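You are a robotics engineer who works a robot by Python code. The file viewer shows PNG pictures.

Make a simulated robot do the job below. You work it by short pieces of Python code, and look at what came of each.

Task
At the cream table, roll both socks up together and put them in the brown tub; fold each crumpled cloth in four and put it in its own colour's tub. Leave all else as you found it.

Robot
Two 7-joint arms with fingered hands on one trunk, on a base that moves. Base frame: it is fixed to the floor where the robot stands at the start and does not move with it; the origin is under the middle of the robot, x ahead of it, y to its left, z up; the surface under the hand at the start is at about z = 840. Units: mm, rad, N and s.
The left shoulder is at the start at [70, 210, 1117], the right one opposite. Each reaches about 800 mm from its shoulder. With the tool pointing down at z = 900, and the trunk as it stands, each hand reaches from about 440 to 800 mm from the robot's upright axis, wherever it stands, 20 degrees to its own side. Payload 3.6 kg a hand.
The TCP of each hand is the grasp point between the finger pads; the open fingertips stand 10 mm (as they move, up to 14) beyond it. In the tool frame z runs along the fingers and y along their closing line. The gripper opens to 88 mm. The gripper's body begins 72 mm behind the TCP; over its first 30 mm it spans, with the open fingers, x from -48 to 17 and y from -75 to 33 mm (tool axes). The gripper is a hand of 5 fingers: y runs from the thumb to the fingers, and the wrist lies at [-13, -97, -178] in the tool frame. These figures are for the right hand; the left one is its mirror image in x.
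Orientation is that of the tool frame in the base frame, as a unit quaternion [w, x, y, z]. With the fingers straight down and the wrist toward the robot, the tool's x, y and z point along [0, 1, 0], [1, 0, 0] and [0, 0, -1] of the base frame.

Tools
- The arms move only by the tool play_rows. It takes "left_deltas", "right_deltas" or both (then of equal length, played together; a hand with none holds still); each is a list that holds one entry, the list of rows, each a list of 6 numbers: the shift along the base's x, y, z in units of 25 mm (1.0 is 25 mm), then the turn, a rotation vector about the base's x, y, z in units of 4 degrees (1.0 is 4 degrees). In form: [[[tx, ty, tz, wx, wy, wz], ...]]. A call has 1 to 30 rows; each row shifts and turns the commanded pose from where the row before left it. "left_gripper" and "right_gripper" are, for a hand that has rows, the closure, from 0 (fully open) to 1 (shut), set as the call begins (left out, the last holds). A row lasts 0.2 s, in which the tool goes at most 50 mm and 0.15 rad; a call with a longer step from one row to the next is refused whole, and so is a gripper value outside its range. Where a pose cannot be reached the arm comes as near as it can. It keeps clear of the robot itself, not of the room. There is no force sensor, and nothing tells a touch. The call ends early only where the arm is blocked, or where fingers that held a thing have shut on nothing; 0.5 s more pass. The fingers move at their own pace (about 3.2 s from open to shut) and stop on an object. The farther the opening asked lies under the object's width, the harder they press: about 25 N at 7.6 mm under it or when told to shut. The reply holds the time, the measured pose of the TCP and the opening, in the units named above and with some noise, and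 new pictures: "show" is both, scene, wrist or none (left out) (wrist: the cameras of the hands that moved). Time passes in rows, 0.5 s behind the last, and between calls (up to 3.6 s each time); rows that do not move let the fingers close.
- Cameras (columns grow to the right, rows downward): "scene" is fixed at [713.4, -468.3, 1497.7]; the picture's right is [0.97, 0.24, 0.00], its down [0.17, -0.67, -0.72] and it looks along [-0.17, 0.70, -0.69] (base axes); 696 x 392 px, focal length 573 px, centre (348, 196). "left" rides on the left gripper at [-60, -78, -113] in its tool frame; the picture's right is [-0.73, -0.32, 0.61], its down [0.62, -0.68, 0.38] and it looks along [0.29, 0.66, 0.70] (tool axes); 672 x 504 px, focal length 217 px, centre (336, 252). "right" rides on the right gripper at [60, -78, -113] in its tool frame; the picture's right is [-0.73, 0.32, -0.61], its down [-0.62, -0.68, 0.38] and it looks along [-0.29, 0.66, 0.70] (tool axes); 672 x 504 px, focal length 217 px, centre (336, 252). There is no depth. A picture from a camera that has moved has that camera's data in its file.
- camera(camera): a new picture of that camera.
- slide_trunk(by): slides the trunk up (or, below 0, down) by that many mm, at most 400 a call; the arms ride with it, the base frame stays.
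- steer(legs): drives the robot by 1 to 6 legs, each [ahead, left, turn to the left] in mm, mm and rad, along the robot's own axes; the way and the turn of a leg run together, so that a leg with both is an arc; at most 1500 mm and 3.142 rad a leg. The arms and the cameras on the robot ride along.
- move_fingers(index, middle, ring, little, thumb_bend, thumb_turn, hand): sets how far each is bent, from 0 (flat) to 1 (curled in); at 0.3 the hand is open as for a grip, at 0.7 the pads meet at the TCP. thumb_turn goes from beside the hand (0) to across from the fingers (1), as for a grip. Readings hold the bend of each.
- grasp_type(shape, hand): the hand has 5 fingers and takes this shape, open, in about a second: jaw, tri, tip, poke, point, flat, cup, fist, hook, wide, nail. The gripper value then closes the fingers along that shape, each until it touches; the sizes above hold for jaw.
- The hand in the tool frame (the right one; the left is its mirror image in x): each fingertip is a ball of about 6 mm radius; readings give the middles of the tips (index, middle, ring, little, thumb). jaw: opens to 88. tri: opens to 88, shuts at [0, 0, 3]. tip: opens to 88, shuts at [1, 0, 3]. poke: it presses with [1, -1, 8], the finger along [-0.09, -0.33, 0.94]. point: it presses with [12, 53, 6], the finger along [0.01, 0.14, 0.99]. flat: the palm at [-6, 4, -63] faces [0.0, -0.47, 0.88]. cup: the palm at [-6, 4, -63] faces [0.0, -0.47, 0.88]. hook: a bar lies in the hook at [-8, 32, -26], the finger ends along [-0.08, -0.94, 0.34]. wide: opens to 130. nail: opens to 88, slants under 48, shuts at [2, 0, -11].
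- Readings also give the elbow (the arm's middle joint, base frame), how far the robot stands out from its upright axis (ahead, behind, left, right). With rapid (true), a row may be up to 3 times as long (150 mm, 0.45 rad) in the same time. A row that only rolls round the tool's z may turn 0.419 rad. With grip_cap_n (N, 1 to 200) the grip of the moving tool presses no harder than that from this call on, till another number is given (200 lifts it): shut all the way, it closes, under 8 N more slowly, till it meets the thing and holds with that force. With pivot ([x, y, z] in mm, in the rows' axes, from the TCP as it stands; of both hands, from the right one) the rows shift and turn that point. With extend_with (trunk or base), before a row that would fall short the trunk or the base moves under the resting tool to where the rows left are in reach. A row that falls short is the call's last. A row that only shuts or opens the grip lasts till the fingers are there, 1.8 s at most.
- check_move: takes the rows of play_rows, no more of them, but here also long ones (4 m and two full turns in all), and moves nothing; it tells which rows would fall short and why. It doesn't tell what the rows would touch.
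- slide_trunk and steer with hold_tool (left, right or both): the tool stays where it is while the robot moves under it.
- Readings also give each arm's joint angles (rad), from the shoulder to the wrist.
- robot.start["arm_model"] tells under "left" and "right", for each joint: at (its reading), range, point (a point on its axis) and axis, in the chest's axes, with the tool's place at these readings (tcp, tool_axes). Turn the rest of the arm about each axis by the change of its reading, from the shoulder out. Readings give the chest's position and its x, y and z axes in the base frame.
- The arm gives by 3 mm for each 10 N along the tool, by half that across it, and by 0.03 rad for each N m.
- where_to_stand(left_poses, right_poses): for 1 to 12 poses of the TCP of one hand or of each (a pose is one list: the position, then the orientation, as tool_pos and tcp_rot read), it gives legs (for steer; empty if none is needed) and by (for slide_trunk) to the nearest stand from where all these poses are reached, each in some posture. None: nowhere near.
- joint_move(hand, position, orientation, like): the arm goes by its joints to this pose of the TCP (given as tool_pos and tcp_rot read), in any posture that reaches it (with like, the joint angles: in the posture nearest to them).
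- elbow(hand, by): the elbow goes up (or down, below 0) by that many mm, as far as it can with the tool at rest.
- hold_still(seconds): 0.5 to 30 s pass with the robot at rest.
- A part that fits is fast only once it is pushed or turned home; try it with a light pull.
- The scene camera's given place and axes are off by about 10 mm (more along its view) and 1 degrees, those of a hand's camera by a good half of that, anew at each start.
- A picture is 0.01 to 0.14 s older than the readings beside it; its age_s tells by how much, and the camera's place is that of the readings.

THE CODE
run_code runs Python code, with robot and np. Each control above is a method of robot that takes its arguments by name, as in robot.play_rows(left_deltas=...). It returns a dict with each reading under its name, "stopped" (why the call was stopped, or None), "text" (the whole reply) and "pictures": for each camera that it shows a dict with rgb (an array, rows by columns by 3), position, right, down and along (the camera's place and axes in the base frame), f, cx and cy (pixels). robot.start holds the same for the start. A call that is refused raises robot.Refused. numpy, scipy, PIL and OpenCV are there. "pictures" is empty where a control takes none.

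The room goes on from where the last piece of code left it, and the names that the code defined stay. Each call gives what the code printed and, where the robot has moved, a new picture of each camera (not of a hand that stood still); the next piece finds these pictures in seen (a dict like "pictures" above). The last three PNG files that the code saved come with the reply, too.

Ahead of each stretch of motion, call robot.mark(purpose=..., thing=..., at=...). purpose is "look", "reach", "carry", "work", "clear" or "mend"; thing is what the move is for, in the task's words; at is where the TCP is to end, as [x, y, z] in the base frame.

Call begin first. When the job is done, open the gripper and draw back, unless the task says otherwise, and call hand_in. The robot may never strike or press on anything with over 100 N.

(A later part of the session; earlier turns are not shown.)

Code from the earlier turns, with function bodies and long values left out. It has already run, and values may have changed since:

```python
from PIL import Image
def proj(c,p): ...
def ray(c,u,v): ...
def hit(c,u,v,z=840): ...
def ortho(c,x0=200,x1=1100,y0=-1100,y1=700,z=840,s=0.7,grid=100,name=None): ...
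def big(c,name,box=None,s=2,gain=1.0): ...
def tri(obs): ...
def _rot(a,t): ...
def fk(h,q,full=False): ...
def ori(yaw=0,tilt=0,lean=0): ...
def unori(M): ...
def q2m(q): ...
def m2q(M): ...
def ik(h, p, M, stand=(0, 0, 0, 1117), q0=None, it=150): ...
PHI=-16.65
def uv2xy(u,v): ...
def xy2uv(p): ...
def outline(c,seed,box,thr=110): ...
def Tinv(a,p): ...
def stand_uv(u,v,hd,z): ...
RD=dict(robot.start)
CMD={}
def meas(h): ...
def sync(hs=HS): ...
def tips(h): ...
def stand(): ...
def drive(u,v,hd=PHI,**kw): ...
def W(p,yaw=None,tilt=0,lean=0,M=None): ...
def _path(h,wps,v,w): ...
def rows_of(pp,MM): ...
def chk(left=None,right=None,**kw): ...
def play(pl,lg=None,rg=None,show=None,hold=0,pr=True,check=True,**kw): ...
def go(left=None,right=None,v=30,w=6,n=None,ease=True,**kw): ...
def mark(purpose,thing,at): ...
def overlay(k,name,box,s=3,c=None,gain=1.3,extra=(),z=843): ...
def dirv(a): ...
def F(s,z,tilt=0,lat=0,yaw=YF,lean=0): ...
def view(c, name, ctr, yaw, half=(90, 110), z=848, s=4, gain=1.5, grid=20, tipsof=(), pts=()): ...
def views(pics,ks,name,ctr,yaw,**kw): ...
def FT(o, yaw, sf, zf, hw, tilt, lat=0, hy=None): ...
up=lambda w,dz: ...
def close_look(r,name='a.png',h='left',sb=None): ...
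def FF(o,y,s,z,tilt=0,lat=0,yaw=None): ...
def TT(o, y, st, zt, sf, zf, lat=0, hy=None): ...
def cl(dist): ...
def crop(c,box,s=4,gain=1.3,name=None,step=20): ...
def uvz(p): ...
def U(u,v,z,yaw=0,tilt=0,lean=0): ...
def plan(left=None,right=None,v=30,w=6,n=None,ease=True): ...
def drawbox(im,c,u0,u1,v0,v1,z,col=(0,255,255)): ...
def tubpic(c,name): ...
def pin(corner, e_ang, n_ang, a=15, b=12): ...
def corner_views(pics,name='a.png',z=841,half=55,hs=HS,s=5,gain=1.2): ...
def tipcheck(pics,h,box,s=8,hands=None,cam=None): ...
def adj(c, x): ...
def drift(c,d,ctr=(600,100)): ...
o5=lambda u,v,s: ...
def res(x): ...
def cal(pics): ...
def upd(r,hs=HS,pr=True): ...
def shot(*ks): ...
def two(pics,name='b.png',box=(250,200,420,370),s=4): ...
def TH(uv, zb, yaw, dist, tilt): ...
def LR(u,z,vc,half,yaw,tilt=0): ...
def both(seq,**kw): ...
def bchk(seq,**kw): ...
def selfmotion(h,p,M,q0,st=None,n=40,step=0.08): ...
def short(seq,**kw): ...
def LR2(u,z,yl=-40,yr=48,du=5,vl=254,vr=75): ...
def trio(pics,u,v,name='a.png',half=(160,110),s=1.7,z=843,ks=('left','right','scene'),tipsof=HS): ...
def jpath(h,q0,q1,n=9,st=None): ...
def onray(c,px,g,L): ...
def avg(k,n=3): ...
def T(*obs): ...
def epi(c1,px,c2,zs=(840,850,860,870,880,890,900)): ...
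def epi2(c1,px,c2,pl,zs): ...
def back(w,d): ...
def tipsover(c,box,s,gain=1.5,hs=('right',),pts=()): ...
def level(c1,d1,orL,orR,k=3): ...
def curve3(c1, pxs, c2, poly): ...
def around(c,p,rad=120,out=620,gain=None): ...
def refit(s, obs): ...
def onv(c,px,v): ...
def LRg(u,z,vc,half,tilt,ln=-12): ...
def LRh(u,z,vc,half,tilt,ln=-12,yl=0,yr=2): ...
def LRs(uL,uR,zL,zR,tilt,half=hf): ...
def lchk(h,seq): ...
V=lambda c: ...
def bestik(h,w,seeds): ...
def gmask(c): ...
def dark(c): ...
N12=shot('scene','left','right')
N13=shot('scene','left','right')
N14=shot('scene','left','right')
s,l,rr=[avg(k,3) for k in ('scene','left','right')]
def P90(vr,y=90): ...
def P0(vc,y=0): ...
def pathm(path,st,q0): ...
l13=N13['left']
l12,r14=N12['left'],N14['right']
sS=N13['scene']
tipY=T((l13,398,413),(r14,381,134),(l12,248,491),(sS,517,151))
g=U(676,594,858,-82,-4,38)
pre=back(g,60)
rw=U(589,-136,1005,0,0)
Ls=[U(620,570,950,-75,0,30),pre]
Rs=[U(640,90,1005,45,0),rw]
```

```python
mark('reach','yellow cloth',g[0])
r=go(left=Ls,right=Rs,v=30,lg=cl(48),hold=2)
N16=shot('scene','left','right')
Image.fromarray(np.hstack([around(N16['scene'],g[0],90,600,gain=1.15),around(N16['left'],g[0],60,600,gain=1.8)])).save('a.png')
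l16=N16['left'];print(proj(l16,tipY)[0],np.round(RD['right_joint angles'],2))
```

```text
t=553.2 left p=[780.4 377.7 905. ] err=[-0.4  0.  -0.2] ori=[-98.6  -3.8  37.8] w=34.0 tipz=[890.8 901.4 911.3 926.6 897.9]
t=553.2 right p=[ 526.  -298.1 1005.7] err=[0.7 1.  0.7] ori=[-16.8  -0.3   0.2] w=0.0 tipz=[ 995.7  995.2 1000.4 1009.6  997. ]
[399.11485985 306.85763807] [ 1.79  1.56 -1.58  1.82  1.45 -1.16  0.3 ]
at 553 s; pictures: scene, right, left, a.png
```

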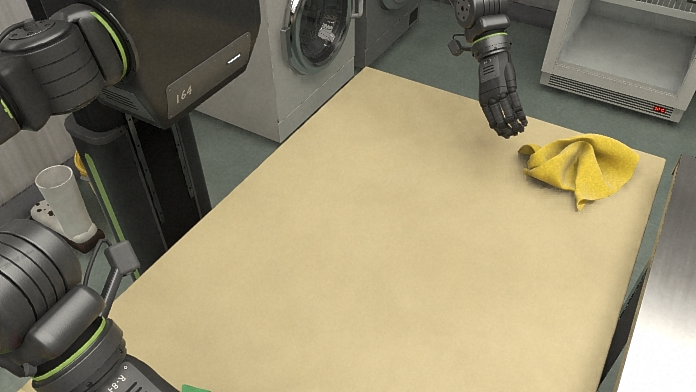

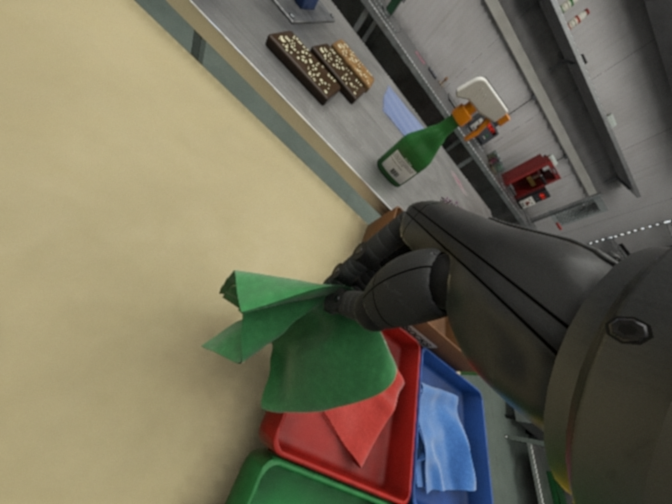

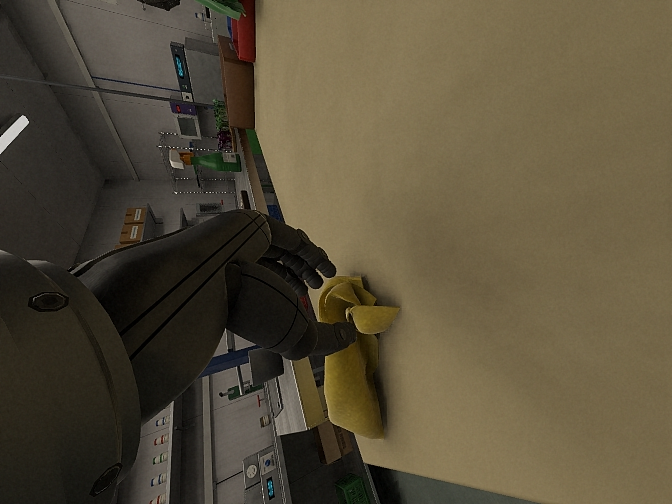

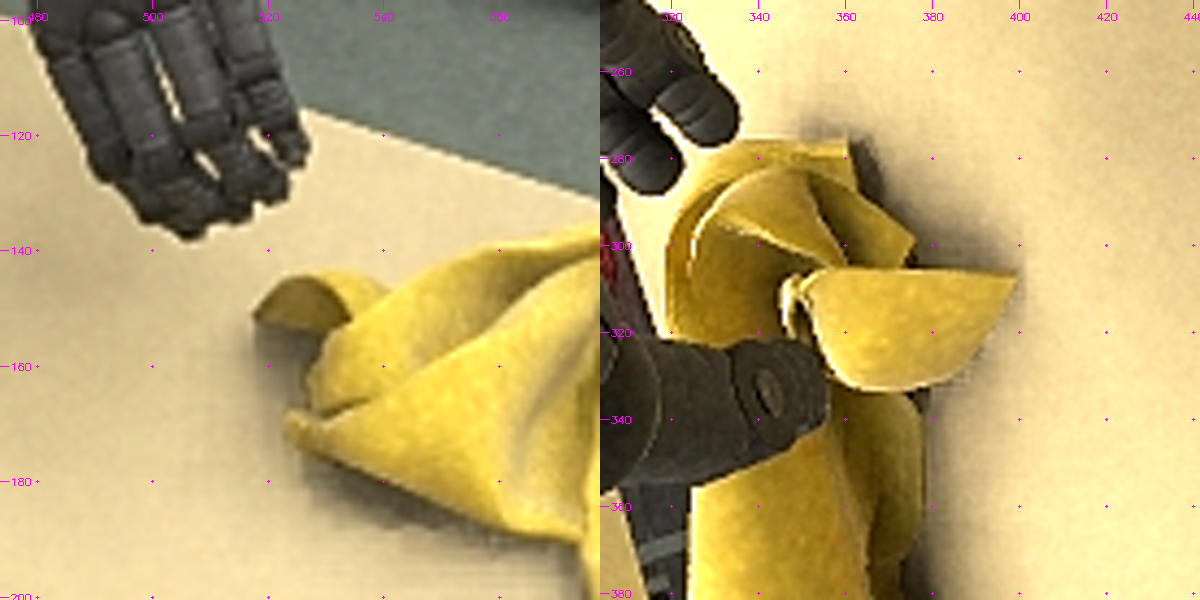

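```python
print('upper',[uvz(p).tolist() for p in curve3(l16,[(392,306),(385,305.5),(375,305),(365,305),(355,305.5)],sS,[(517,151),(520,147),(524,144.5),(528,144.5),(532,148),(534,152)])])
print('upper2',[uvz(p).tolist() for p in curve3(l16,[(392,306),(385,305.5),(375,305),(365,305),(355,305.5)],l12,[(248,491),(240,493),(228,495),(218,491),(212,482),(212,470),(216,456)])])
print('table',[uvz(hit(l16,*px,843)).tolist() for px in [(399,307),(394,317),(388,327),(380,332)]])
print('lobe',uvz(T((l16,360,304),(l13,370,388))),uvz(T((l16,376,300),(l13,383,386))))
for gg in [g,U(674,594,857,-80,-6,42)]:
    P_=gg[0]+np.array(RD['left_fingertips'])@gg[1].T;print([uvz(p).tolist() for p in P_])
```

```text
upper [[704.0, 584.0, 815.0], [707.0, 580.0, 821.0], [711.0, 575.0, 829.0], [716.0, 571.0, 838.0], [720.0, 567.0, 848.0]]
upper2 [[704.0, 584.0, 815.0], [707.0, 580.0, 821.0], [711.0, 575.0, 829.0], [716.0, 571.0, 838.0], [720.0, 567.0, 848.0]]
table [[658.0, 600.0, 843.0], [671.0, 603.0, 843.0], [687.0, 606.0, 843.0], [703.0, 605.0, 843.0]]
[682. 581. 864.] [[-0.8, 1.4], [1.1, -0.6]]
[681. 580. 845.] [[0.4, -0.8], [-0.6, 0.3]]
lobe [682. 581. 864.] [681. 580. 845.]
[[677.0, 570.0, 850.0], [688.0, 572.0, 860.0], [697.0, 572.0, 870.0], [701.0, 570.0, 886.0], [675.0, 619.0, 857.0]]
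[[677.0, 571.0, 848.0], [686.0, 572.0, 859.0], [695.0, 572.0, 870.0], [698.0, 569.0, 885.0], [672.0, 619.0, 857.0]]
at 553 s; pictures: none, as the robot has not moved
```

```python
T((l16,360,304),(l13,370,388),(l12,228,452));T((l16,376,300),(l13,383,386),(l12,248,449));T((l16,360,277),(l13,382,361),(l12,262,432))
for o in [(l16,360,304),(l16,376,300)]: pass
def curveN(c1,pxs,c2,poly,rng=(60,400)):
    poly=np.array(poly,float);seg=np.vstack([np.linspace(a,b,60) for a,b in zip(poly[:-1],poly[1:])]);out=[]
    for px in pxs:
        d=ray(c1,*px);d=d/np.linalg.norm(d);P_=np.array(c1['position'])+np.arange(*rng,0.5)[:,None]*d;P_=P_[P_[:,2]>839]
        uv,dd=proj(c2,P_);e=np.linalg.norm(uv[:,None]-seg[None],axis=2).min(1);out.append((uvz(P_[e.argmin()]).tolist(),round(float(e.min()),1)))
    return out
print(curveN(l16,[(392,306),(385,305.5),(375,305),(365,305),(355,305.5)],l12,[(248,491),(240,493),(228,495),(218,491),(212,482),(212,470),(216,456)]))
print(curveN(l16,[(394,317),(388,327),(380,332)],l12,[(248,491),(243,478),(238,466),(232,452)]))
```

```text
[686. 581. 861.] [[0.5, 2.0], [0.5, -2.1], [-0.5, 1.8]]
[681. 580. 845.] [[0.4, -0.9], [-0.5, 0.3], [-0.2, -0.1]]
[683. 552. 849.] [[-0.1, -0.1], [0.1, 0.1], [-0.1, -0.2]]
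[([659.0, 597.0, 848.0], 0.0), ([661.0, 594.0, 853.0], 0.3), ([663.0, 591.0, 861.0], 0.3), ([667.0, 588.0, 867.0], 0.3), ([673.0, 584.0, 873.0], 0.1)]
[([673.0, 602.0, 841.0], 0.2), ([689.0, 606.0, 842.0], 0.7), ([694.0, 607.0, 848.0], 10.5)]
at 553 s; pictures: none, as the robot has not moved
```

```python
g=U(674,595.5,857.5,-85,-5,46)
r=go(left=[back(g,28),g],v=12,lg=cl(39),hold=2)
N17=shot('scene','left')
Image.fromarray(np.hstack([around(N17['scene'],g[0],60,600,gain=1.15),around(N17['left'],g[0],45,600,gain=2.0)])).save('a.png')
```

```text
t=555.3 left p=[815.8 377.6 857.7] err=[-0.6  0.2  0.2] ori=[-101.8   -4.9   45.8] w=27.5 tipz=[844.8 853.7 866.8 882.8 851.8]
at 555 s; pictures: scene, left, a.png
```

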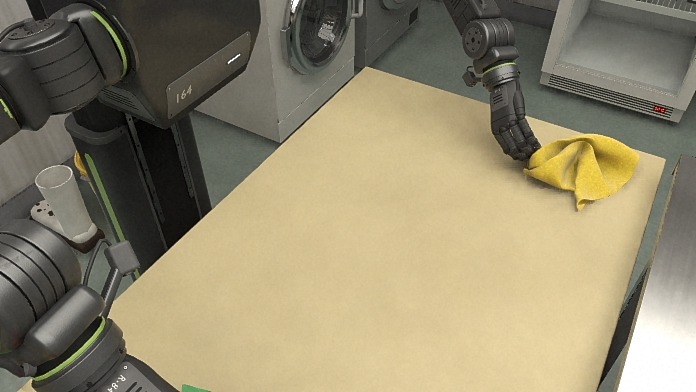

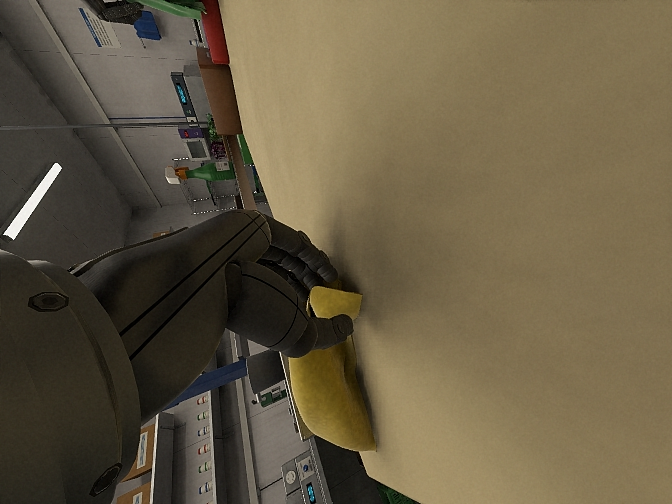

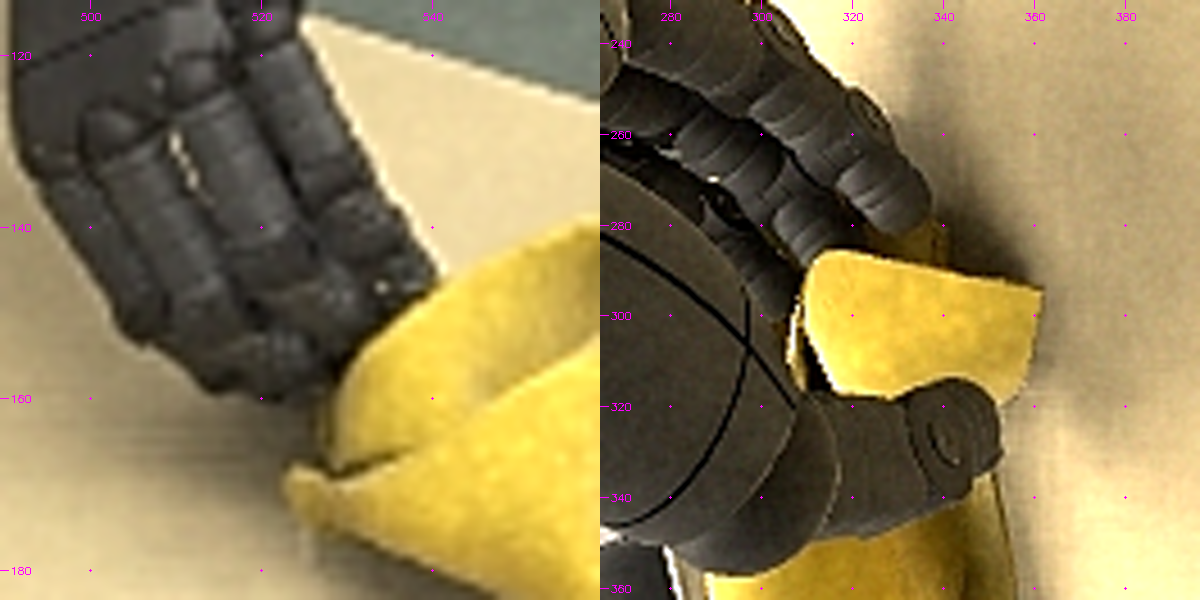

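```python
r=go(left=[g],n=1,hold=5,lg=1,grip_cap_n=25)
print(RD['left_fingertips'])
N18=shot('scene','left')
Image.fromarray(np.hstack([around(N18['scene'],g[0],60,600,gain=1.15),around(N18['left'],g[0],45,600,gain=2.0)])).save('a.png')
```

```text
t=558.6 left p=[815.6 377.7 857.1] err=[-0.8  0.3 -0.4] ori=[-101.8   -4.9   45.7] w=0.0 tipz=[843.7 855.2 867.3 884.1 849.3]
[[-6.0, 3.5, 4.0], [9.6, -2.0, 4.2], [23.6, -2.4, 1.2], [36.3, 0.1, -10.2], [-1.1, -2.0, 1.7]]
at 559 s; pictures: scene, left, a.png
```

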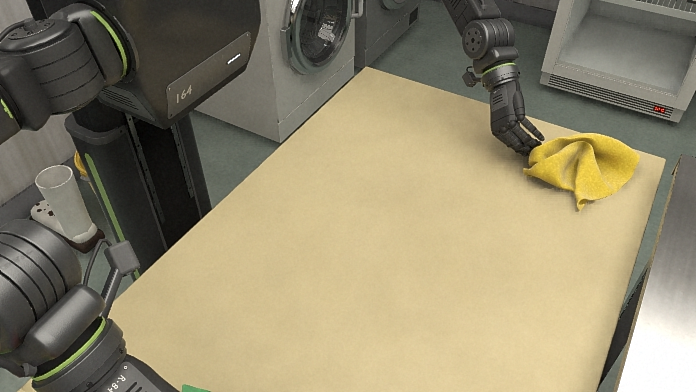

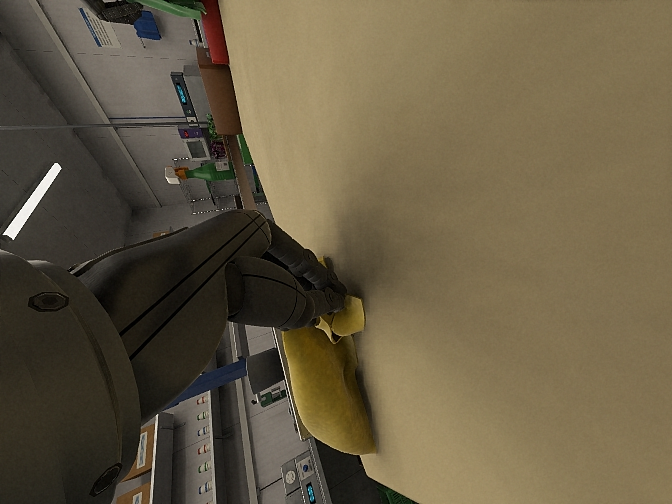

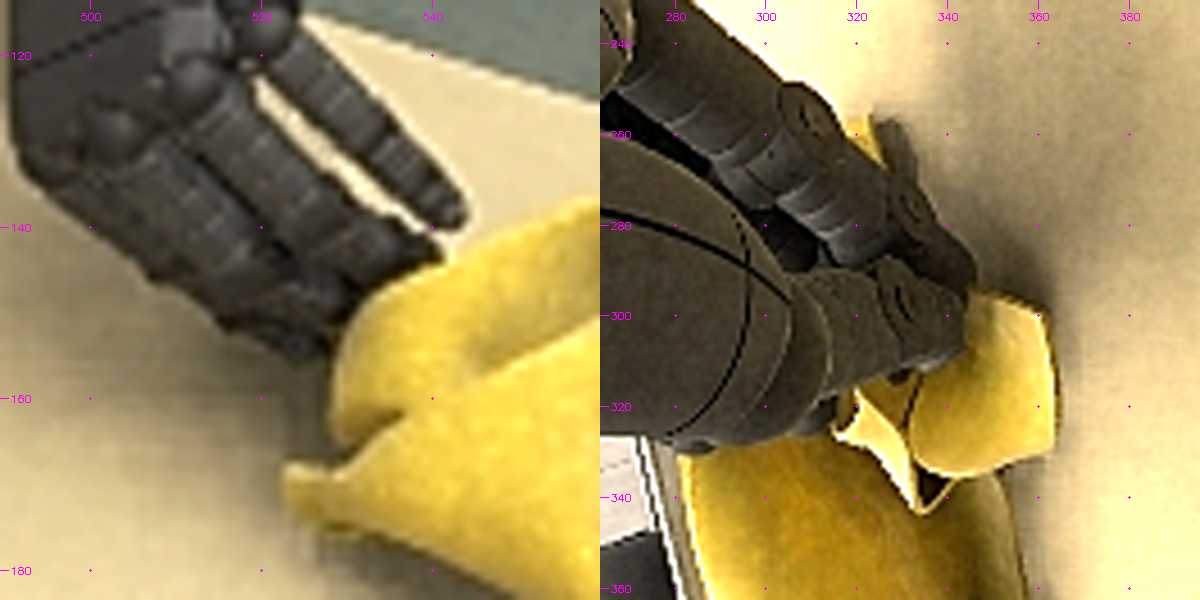

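```python
l18=avg('left',5)
im=tipsover(l18,(295,265,385,355),10,gain=2.6,hs=('left',))
Image.fromarray(np.hstack([crop(N17['left'],(295,265,385,355),s=10,gain=2.6,step=10),im])).save('a.png')
print([uvz(hit(l18,*px,843)).tolist() for px in [(361,299),(363,312),(363,329),(347,295)]],[uvz(hit(N17['left'],*px,843)).tolist() for px in [(362,295),(360,308),(355,318)]])
```

```text
[[663.0, 608.0, 843.0], [670.0, 614.0, 843.0], [683.0, 620.0, 843.0], [682.0, 594.0, 843.0]] [[660.0, 607.0, 843.0], [673.0, 610.0, 843.0], [690.0, 609.0, 843.0]]
at 559 s; pictures: a.png
```

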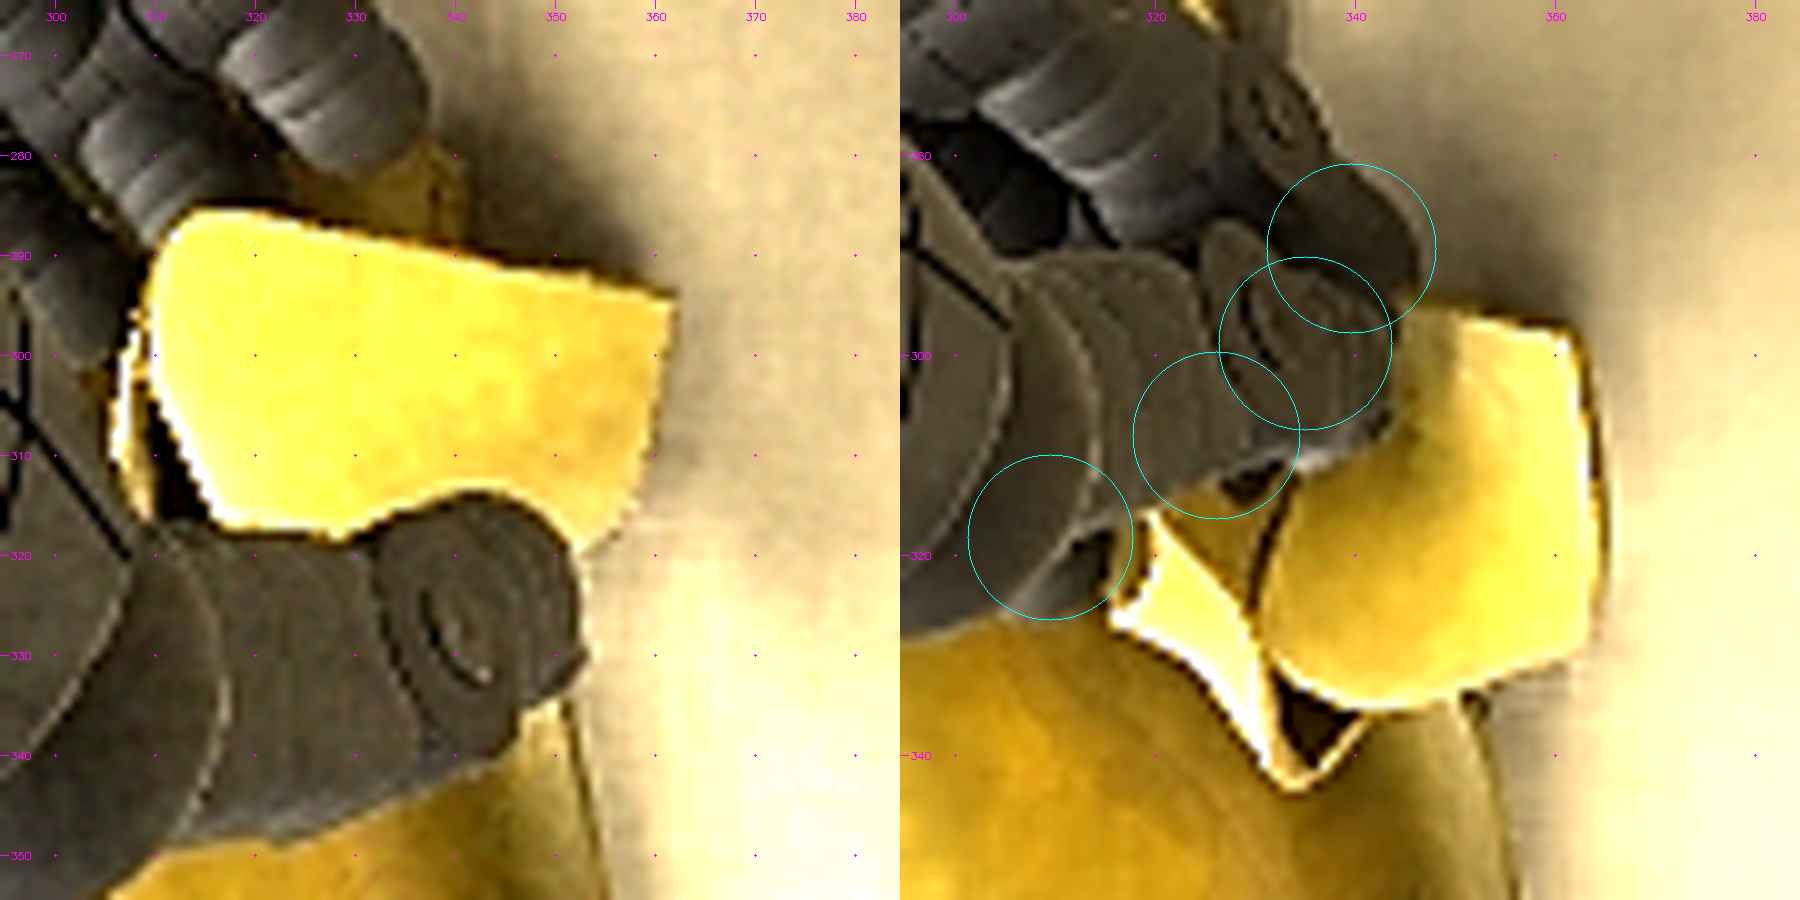

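```python
mark('carry','yellow cloth',U(640,420,1225)[0])
w1=U(668,592,905,-83,-3,42)
r=go(left=[w1],v=14,hold=1)
print(RD['left_fingertips'])
N19=shot('scene','left')
Image.fromarray(np.hstack([around(N19['scene'],w1[0],80,600,gain=1.15),around(N19['left'],w1[0],45,600,gain=2.0)])).save('a.png')
```

```text
t=560.5 left p=[809.2 375.7 904.6] err=[-0.4 -0.1 -0.4] ori=[-99.6  -2.9  41.8] w=0.0 tipz=[891.5 902.6 913.5 930.3 896.7]
[[-6.0, 3.5, 4.0], [8.9, -2.5, 2.8], [23.6, -2.4, 1.2], [36.3, 0.1, -10.2], [-1.1, -2.0, 1.7]]
at 561 s; pictures: scene, left, a.png
```

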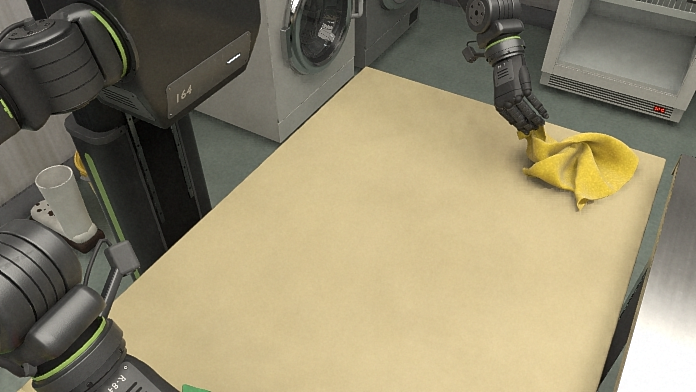

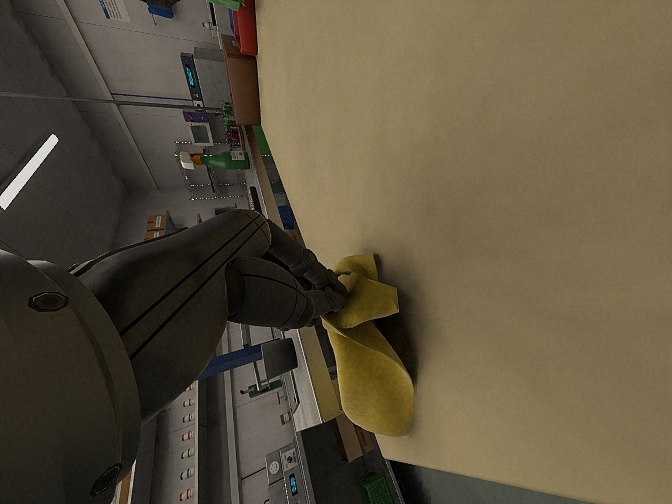

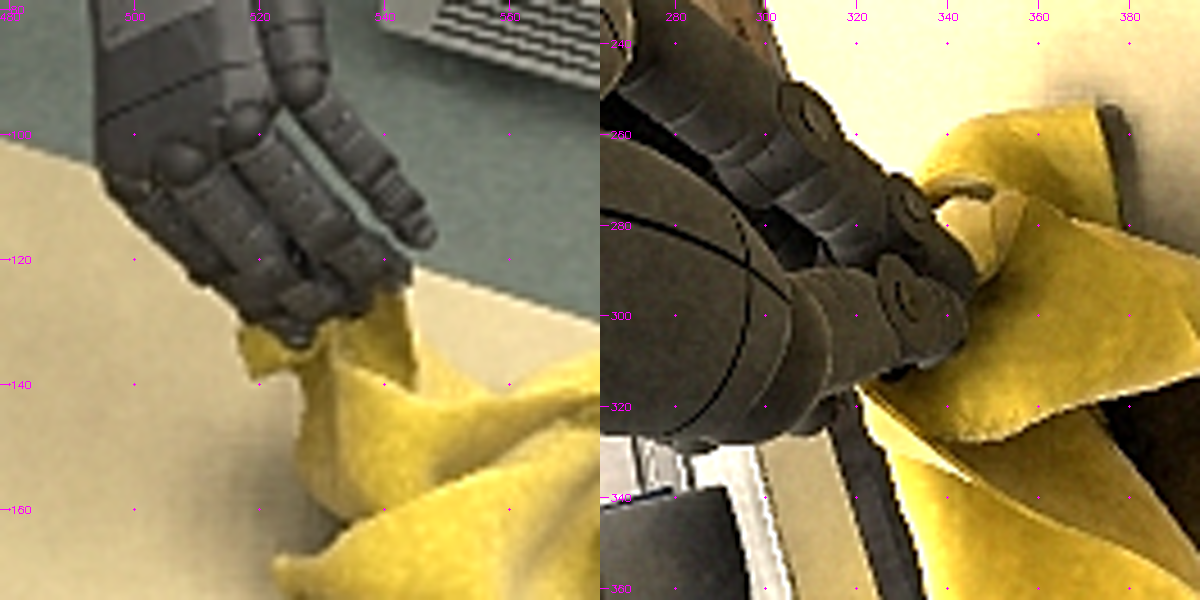

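```python
Ls=[U(675,570,1000,-75,3,32),U(660,495,1120,-55,15,15),U(640,425,1225,-35,26,-5)]
r=go(left=Ls,v=24,hold=4)
print(RD['left_fingertips'])
N20=shot('scene','left')
pc=Ls[-1][0]-[0,0,150]
Image.fromarray(np.hstack([around(N20['scene'],pc,200,600,gain=1.15),around(N20['left'],Ls[-1][0],45,600,gain=2.0)])).save('a.png')
```

```text
t=567.7 left p=[ 735.1  224.1 1224.5] err=[ 0.2  0.3 -0.5] ori=[-51.5  26.3  -5.2] w=0.0 tipz=[1217.7 1214.3 1214.4 1224.7 1217.9]
[[-6.3, 6.1, 4.5], [8.2, -8.7, -0.4], [23.6, -2.4, 1.2], [36.3, 0.1, -10.2], [-3.4, 0.5, 1.2]]
at 568 s; pictures: scene, left, a.png
```

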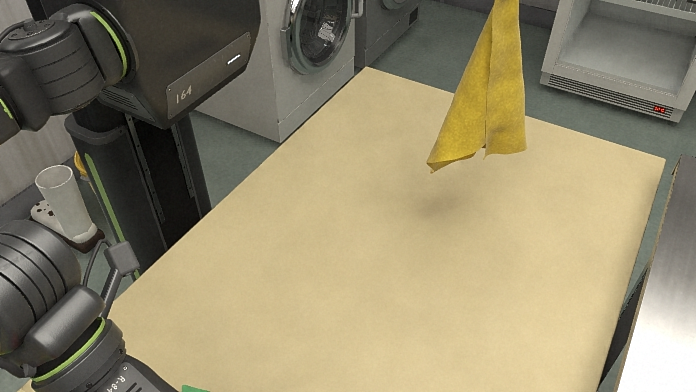

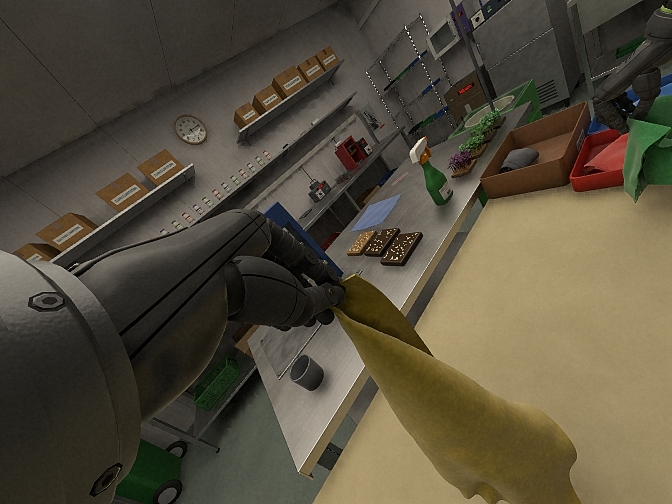

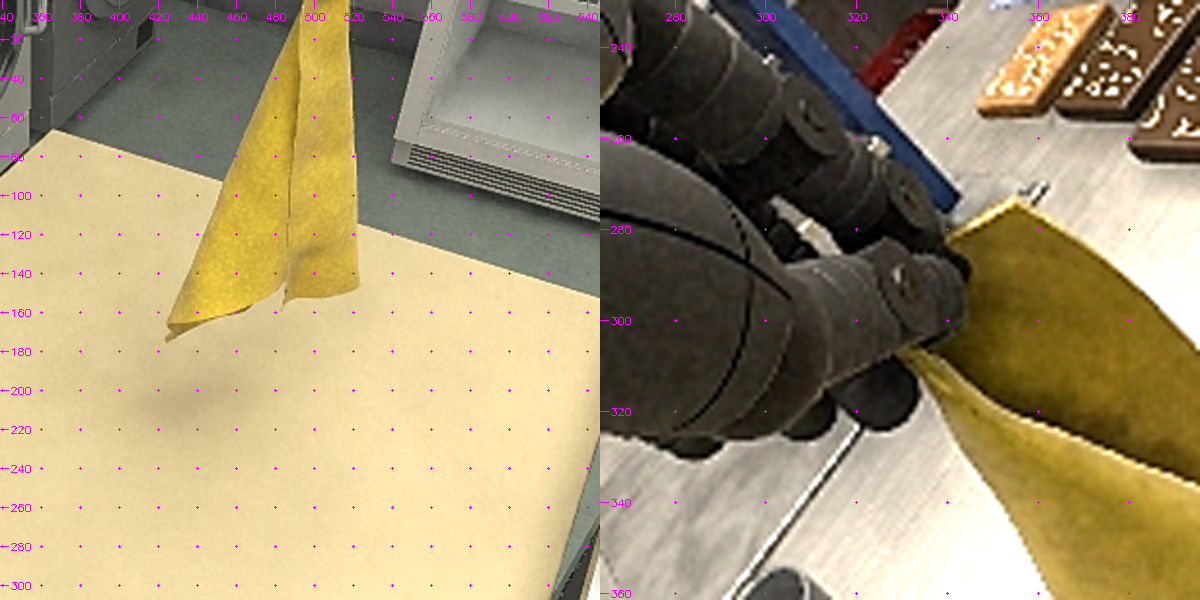

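```python
mark('carry','green cloth',U(580,-292,1005)[0])
r=drive(95,166)
print(uvz(CMD['left'][0]),uvz(CMD['right'][0]),RD['left_fingertips'])
N21=shot('scene','left','right')
Image.fromarray(np.hstack([view(N21['right'],None,uv2xy(480,-296),PHI,half=(130,210),z=884,s=2,gain=1.5,tipsof=['right']),view(N21['left'],None,uv2xy(480,-296),PHI,half=(130,210),z=884,s=2,gain=1.8)])).save('a.png')
```

```text
stand [ 136.9  131.3  -16.  1117.5] [ 93.5 165. ]
[ 632.  270. 1225.] [ 581. -291. 1005.] [[-6.3, 6.1, 4.5], [8.2, -8.7, -0.4], [23.6, -2.4, 1.2], [36.3, 0.1, -10.2], [-3.4, 0.5, 1.2]]
at 570 s; pictures: scene, right, left, a.png
```

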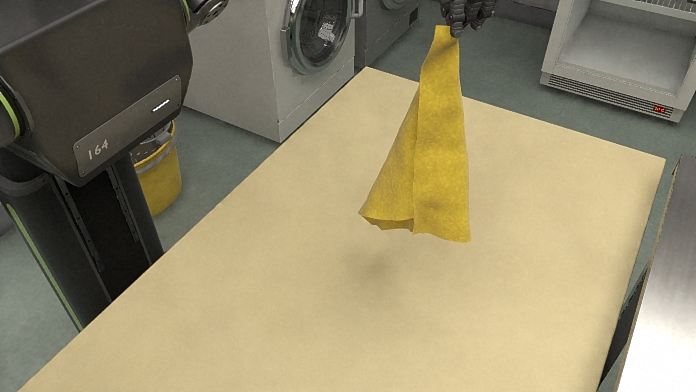

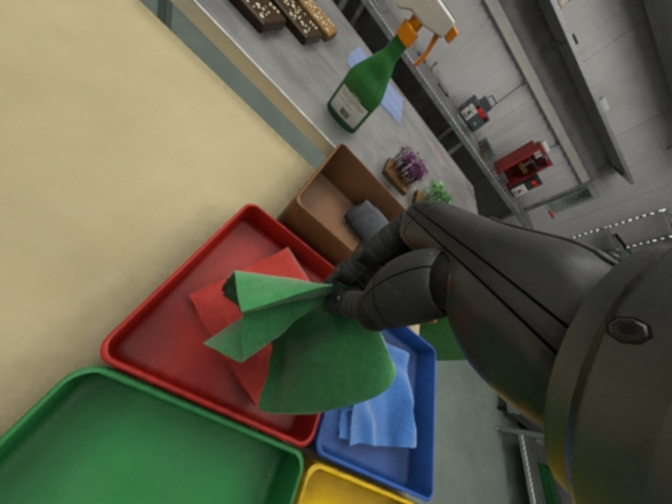

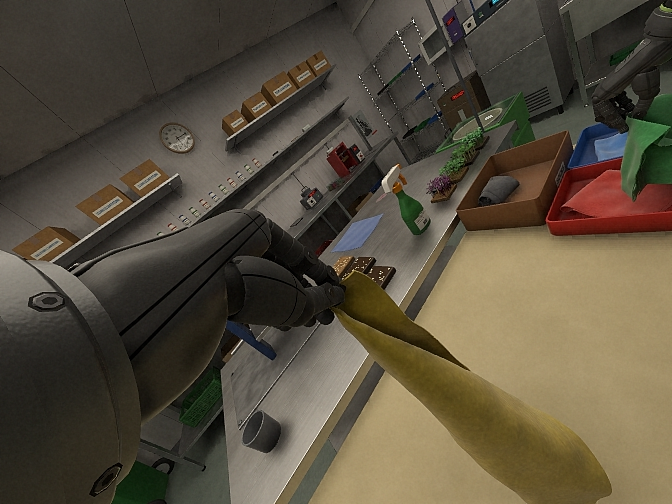

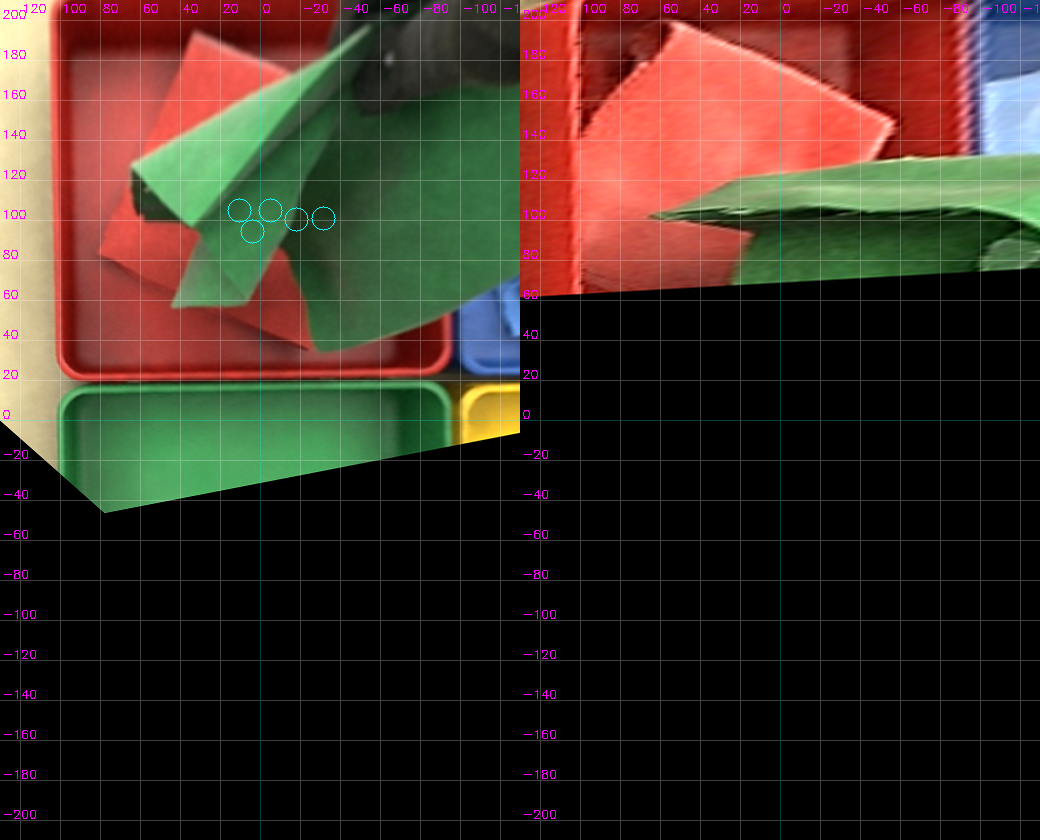

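```python
vc=-289
p1=[U(545,vc,988,0,0),U(504,vc,978,0,3),U(465,vc,958,0,8),U(436,vc,934,0,12)]
p2=[U(402,vc,900,0,15),U(381,vc,878,0,12),U(362,vc,865,0,7)]
lchk('right',p1+p2+[U(352,vc,900,0,5),U(380,vc,980,0,0)])
chk(right=p1,v=16)
```

```text
['every row is in reach']
12 rows: every row is in reach
right fingertips at the last pose, as now bent (base frame): [[341.0, -397.0, 932.0], [337.0, -411.0, 932.0], [328.0, -422.0, 934.0], [323.0, -434.0, 945.0], [330.0, -400.0, 931.0]]
at 574 s; pictures: scene
```

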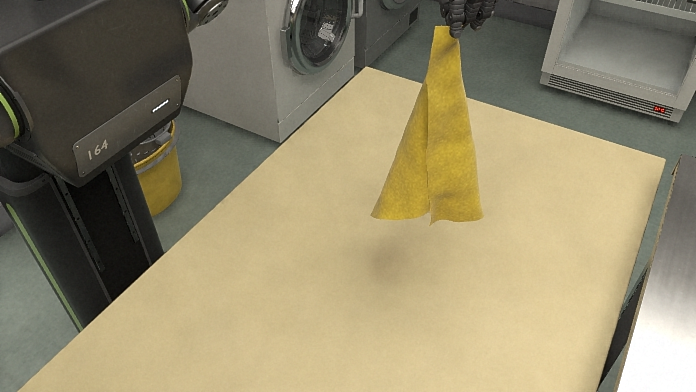

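```python
mark('carry','green cloth',p2[-1][0])
r=go(right=p1,v=16,hold=1)
N22=shot('left','right')
crop(N22['right'],(150,180,480,460),s=3.4,gain=1.7,name='a.png',step=1000)
print(np.round(RD['right_joint angles'],2))
```

```text
t=577.0 right p=[ 336.1 -400.1  934.9] err=[1.2 1.7 0.9] ori=[-16.9  11.8  -0. ] w=0.0 tipz=[925.7 925.3 929.5 938.6 924.8]
[ 1.76  2.21 -1.77  2.33  1.3  -0.77  0.2 ]
at 577 s; pictures: scene, right, a.png
```

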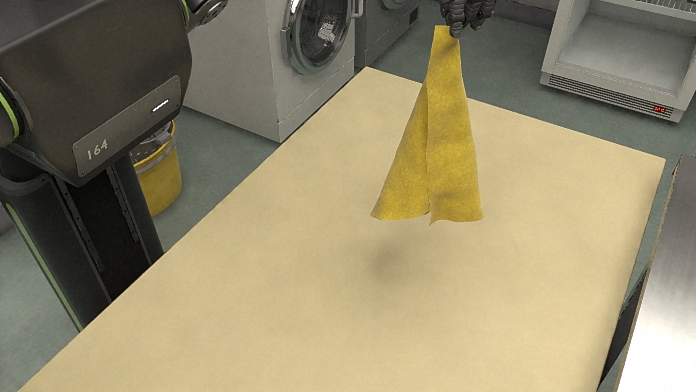

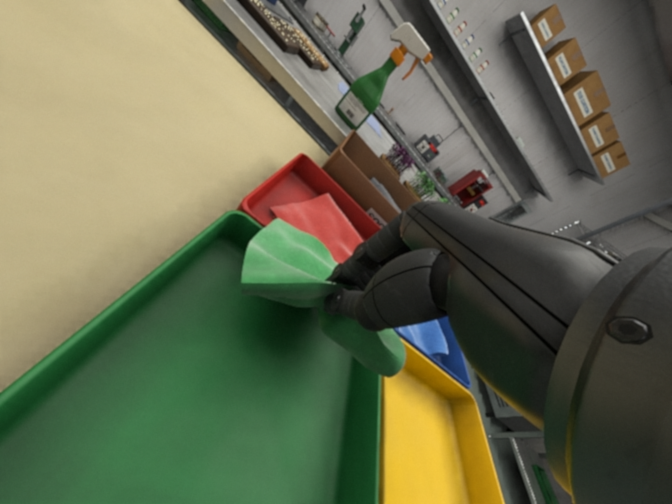

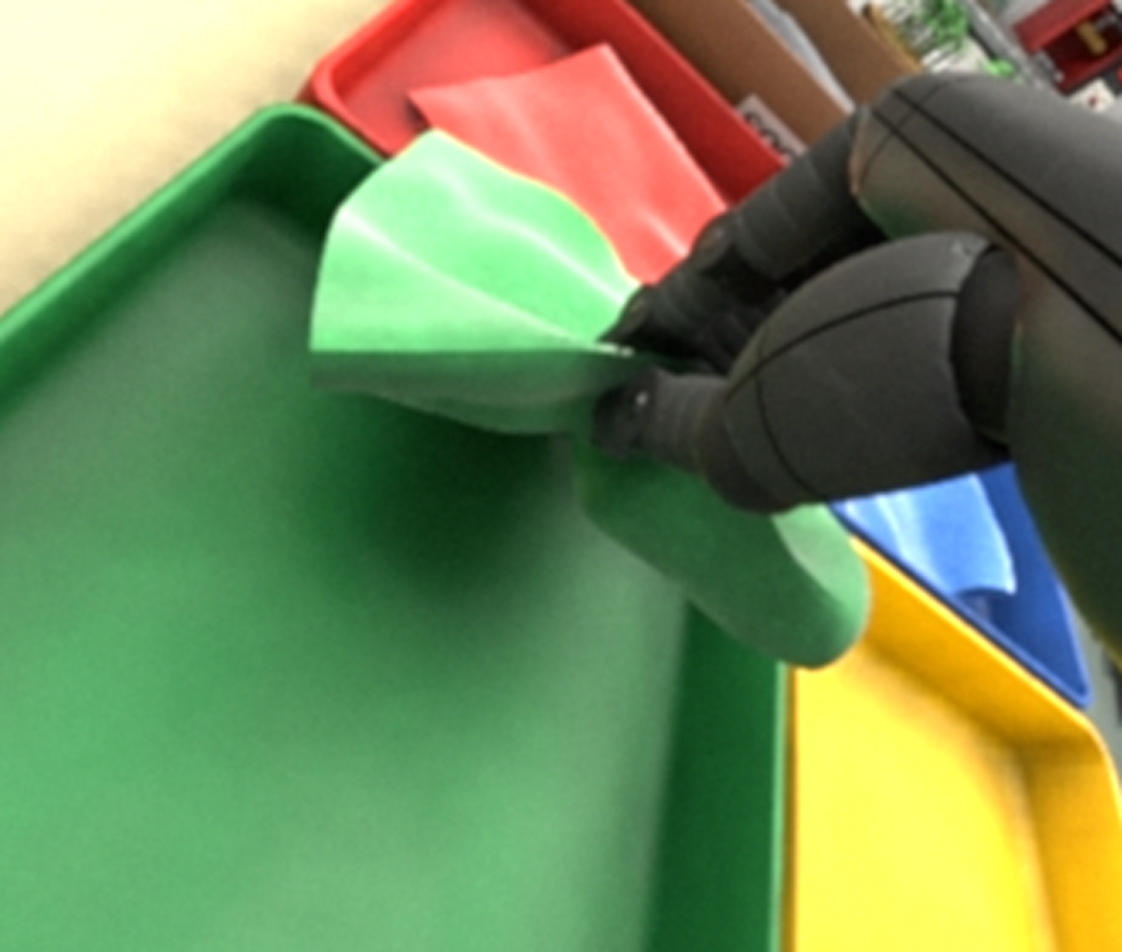

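```python
r=go(right=p2,v=14,hold=1)
N23=shot('left','right')
crop(N23['right'],(150,140,480,460),s=3.2,gain=1.7,name='a.png',step=1000)
print(np.round(RD['right_joint angles'],2))
```

```text
t=579.3 right p=[ 264.9 -379.1  866.2] err=[0.9 1.5 1.2] ori=[-16.7   6.8  -0.1] w=0.0 tipz=[856.6 856.1 860.9 870.1 857.5]
[ 1.66  2.42 -1.94  2.37  1.3  -0.64  0.  ]
at 579 s; pictures: scene, right, a.png
```

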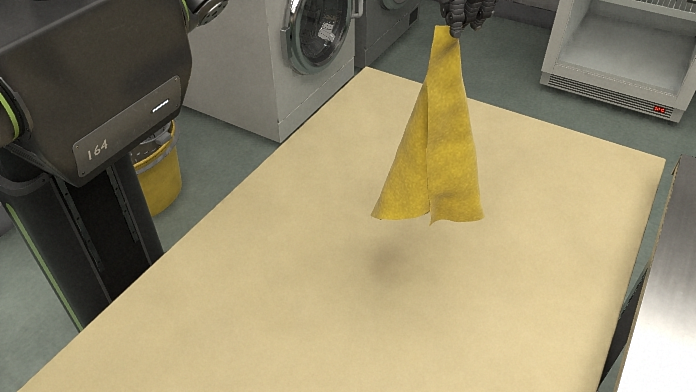

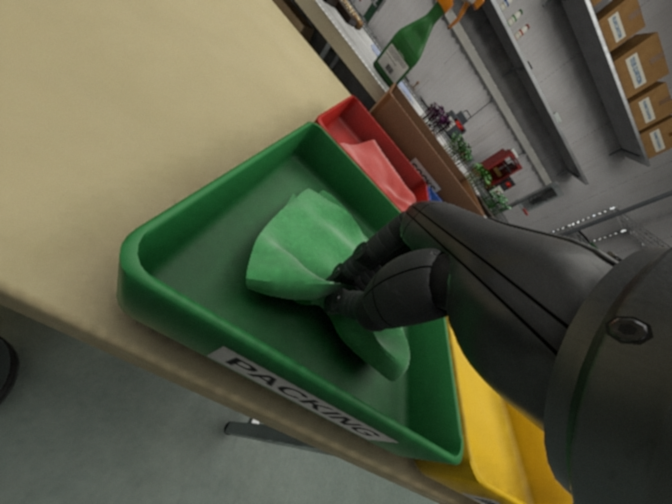

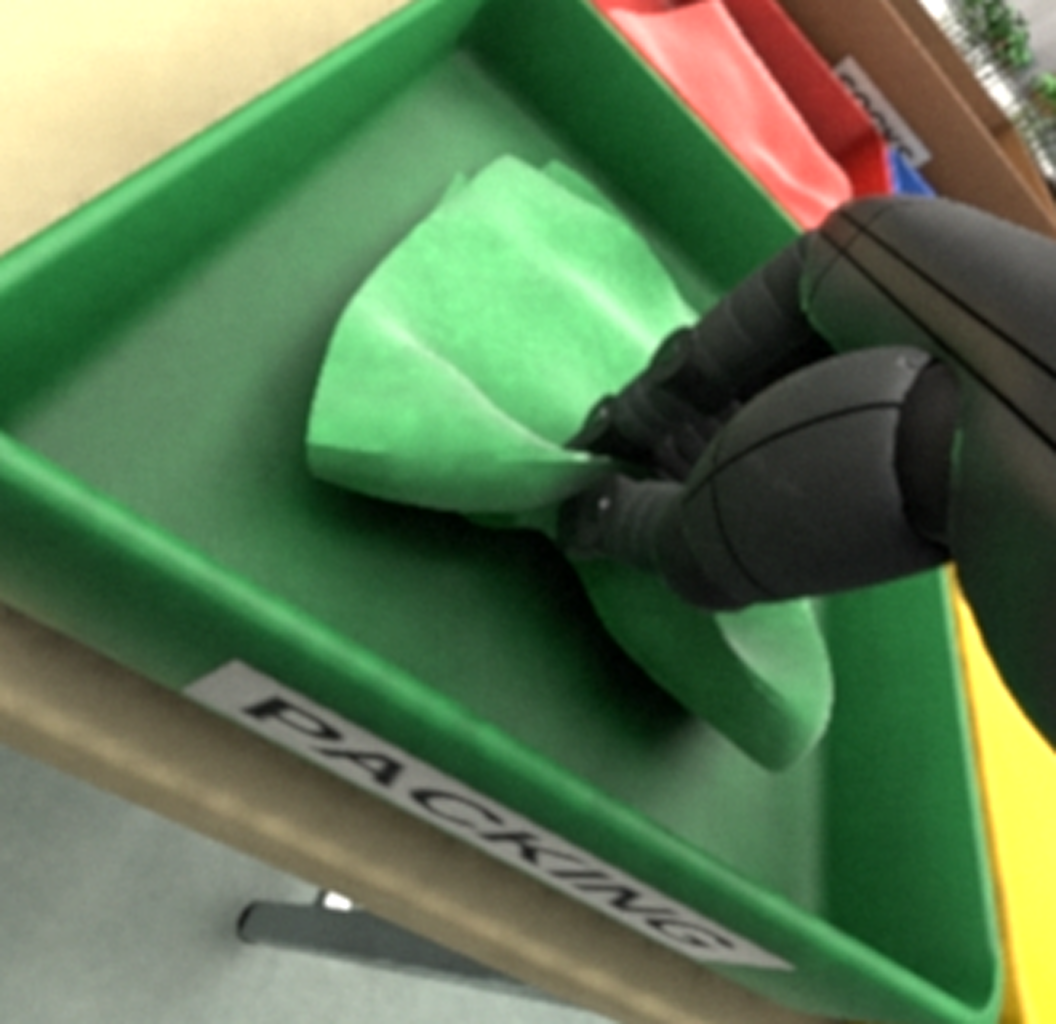

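```python
w=U(385,-270,975,0,0)
mark('clear','green cloth',w[0])
r=go(right=[U(358,vc,866,0,5)],n=4,hold=1,rg=cl(44))
r=go(right=[U(354,vc,900,0,3),w],v=20,hold=2)
N24=shot('left','right')
Image.fromarray(np.hstack([crop(N24['right'],(170,170,480,480),s=2.3,gain=1.7,step=1000)[:704],V(N24['right'])])).save('a.png')
print(np.round(RD['right_joint angles'],2))
```

```text
t=580.4 right p=[ 261.3 -378.1  866.7] err=[1.1 1.4 0.7] ori=[-16.8   5.1  -0.2] w=32.0 tipz=[859.2 859.6 861.5 873.3 856.7]
t=582.5 right p=[ 291.9 -367.1  975.9] err=[0.4 1.9 0.9] ori=[-16.7   0.1  -0.1] w=32.0 tipz=[966.4 966.8 968.7 980.4 967.9]
[ 1.58  2.26 -1.43  2.42  1.56 -1.04  0.2 ]
at 583 s; pictures: scene, right, a.png
```

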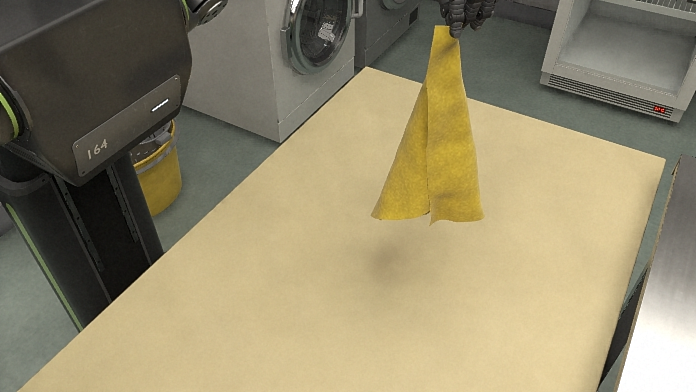

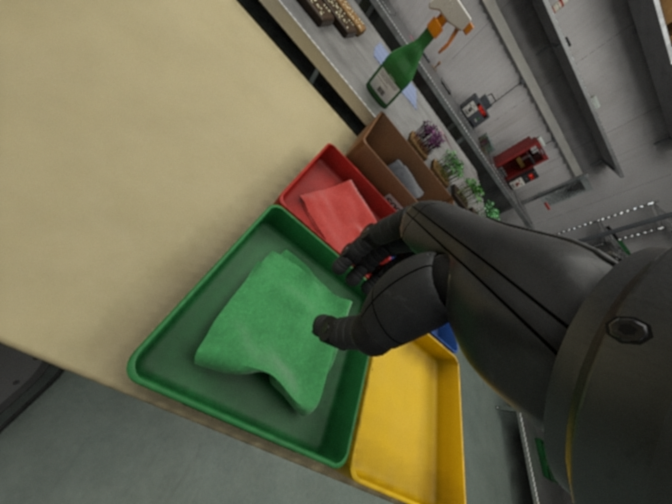

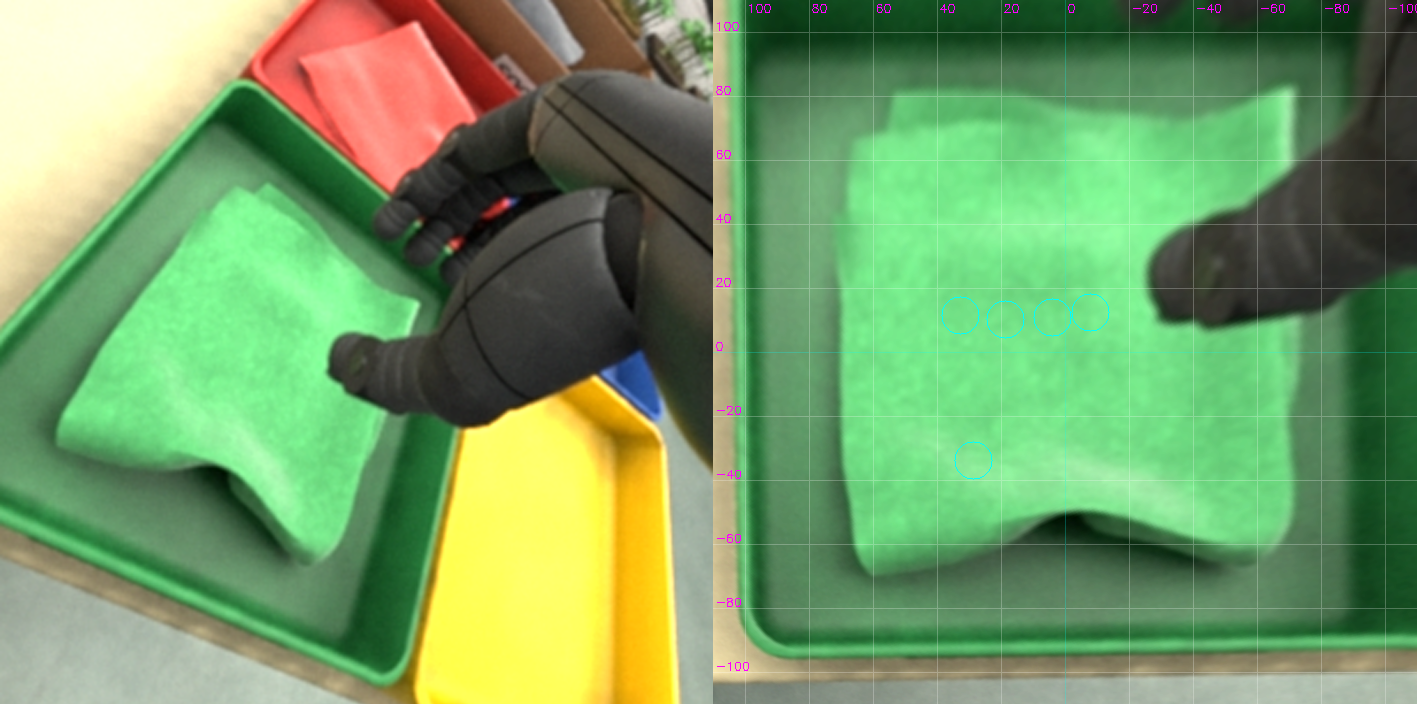

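```python
s,l=[avg(k,3) for k in ('scene','left')];N25=dict(scene=s,left=l)
crop(s,(350,0,510,240),s=4.5,gain=1.1,step=10,name='a.png')
crop(l,(300,250,660,504),s=3.4,gain=2.0,step=20,name='b.png')
print(RD['left_fingertips'])
```

```text
[[-6.3, 6.1, 4.5], [8.2, -8.7, -0.4], [23.6, -2.4, 1.2], [36.3, 0.1, -10.2], [-3.4, 0.5, 1.2]]
at 583 s; pictures: a.png, b.png
```

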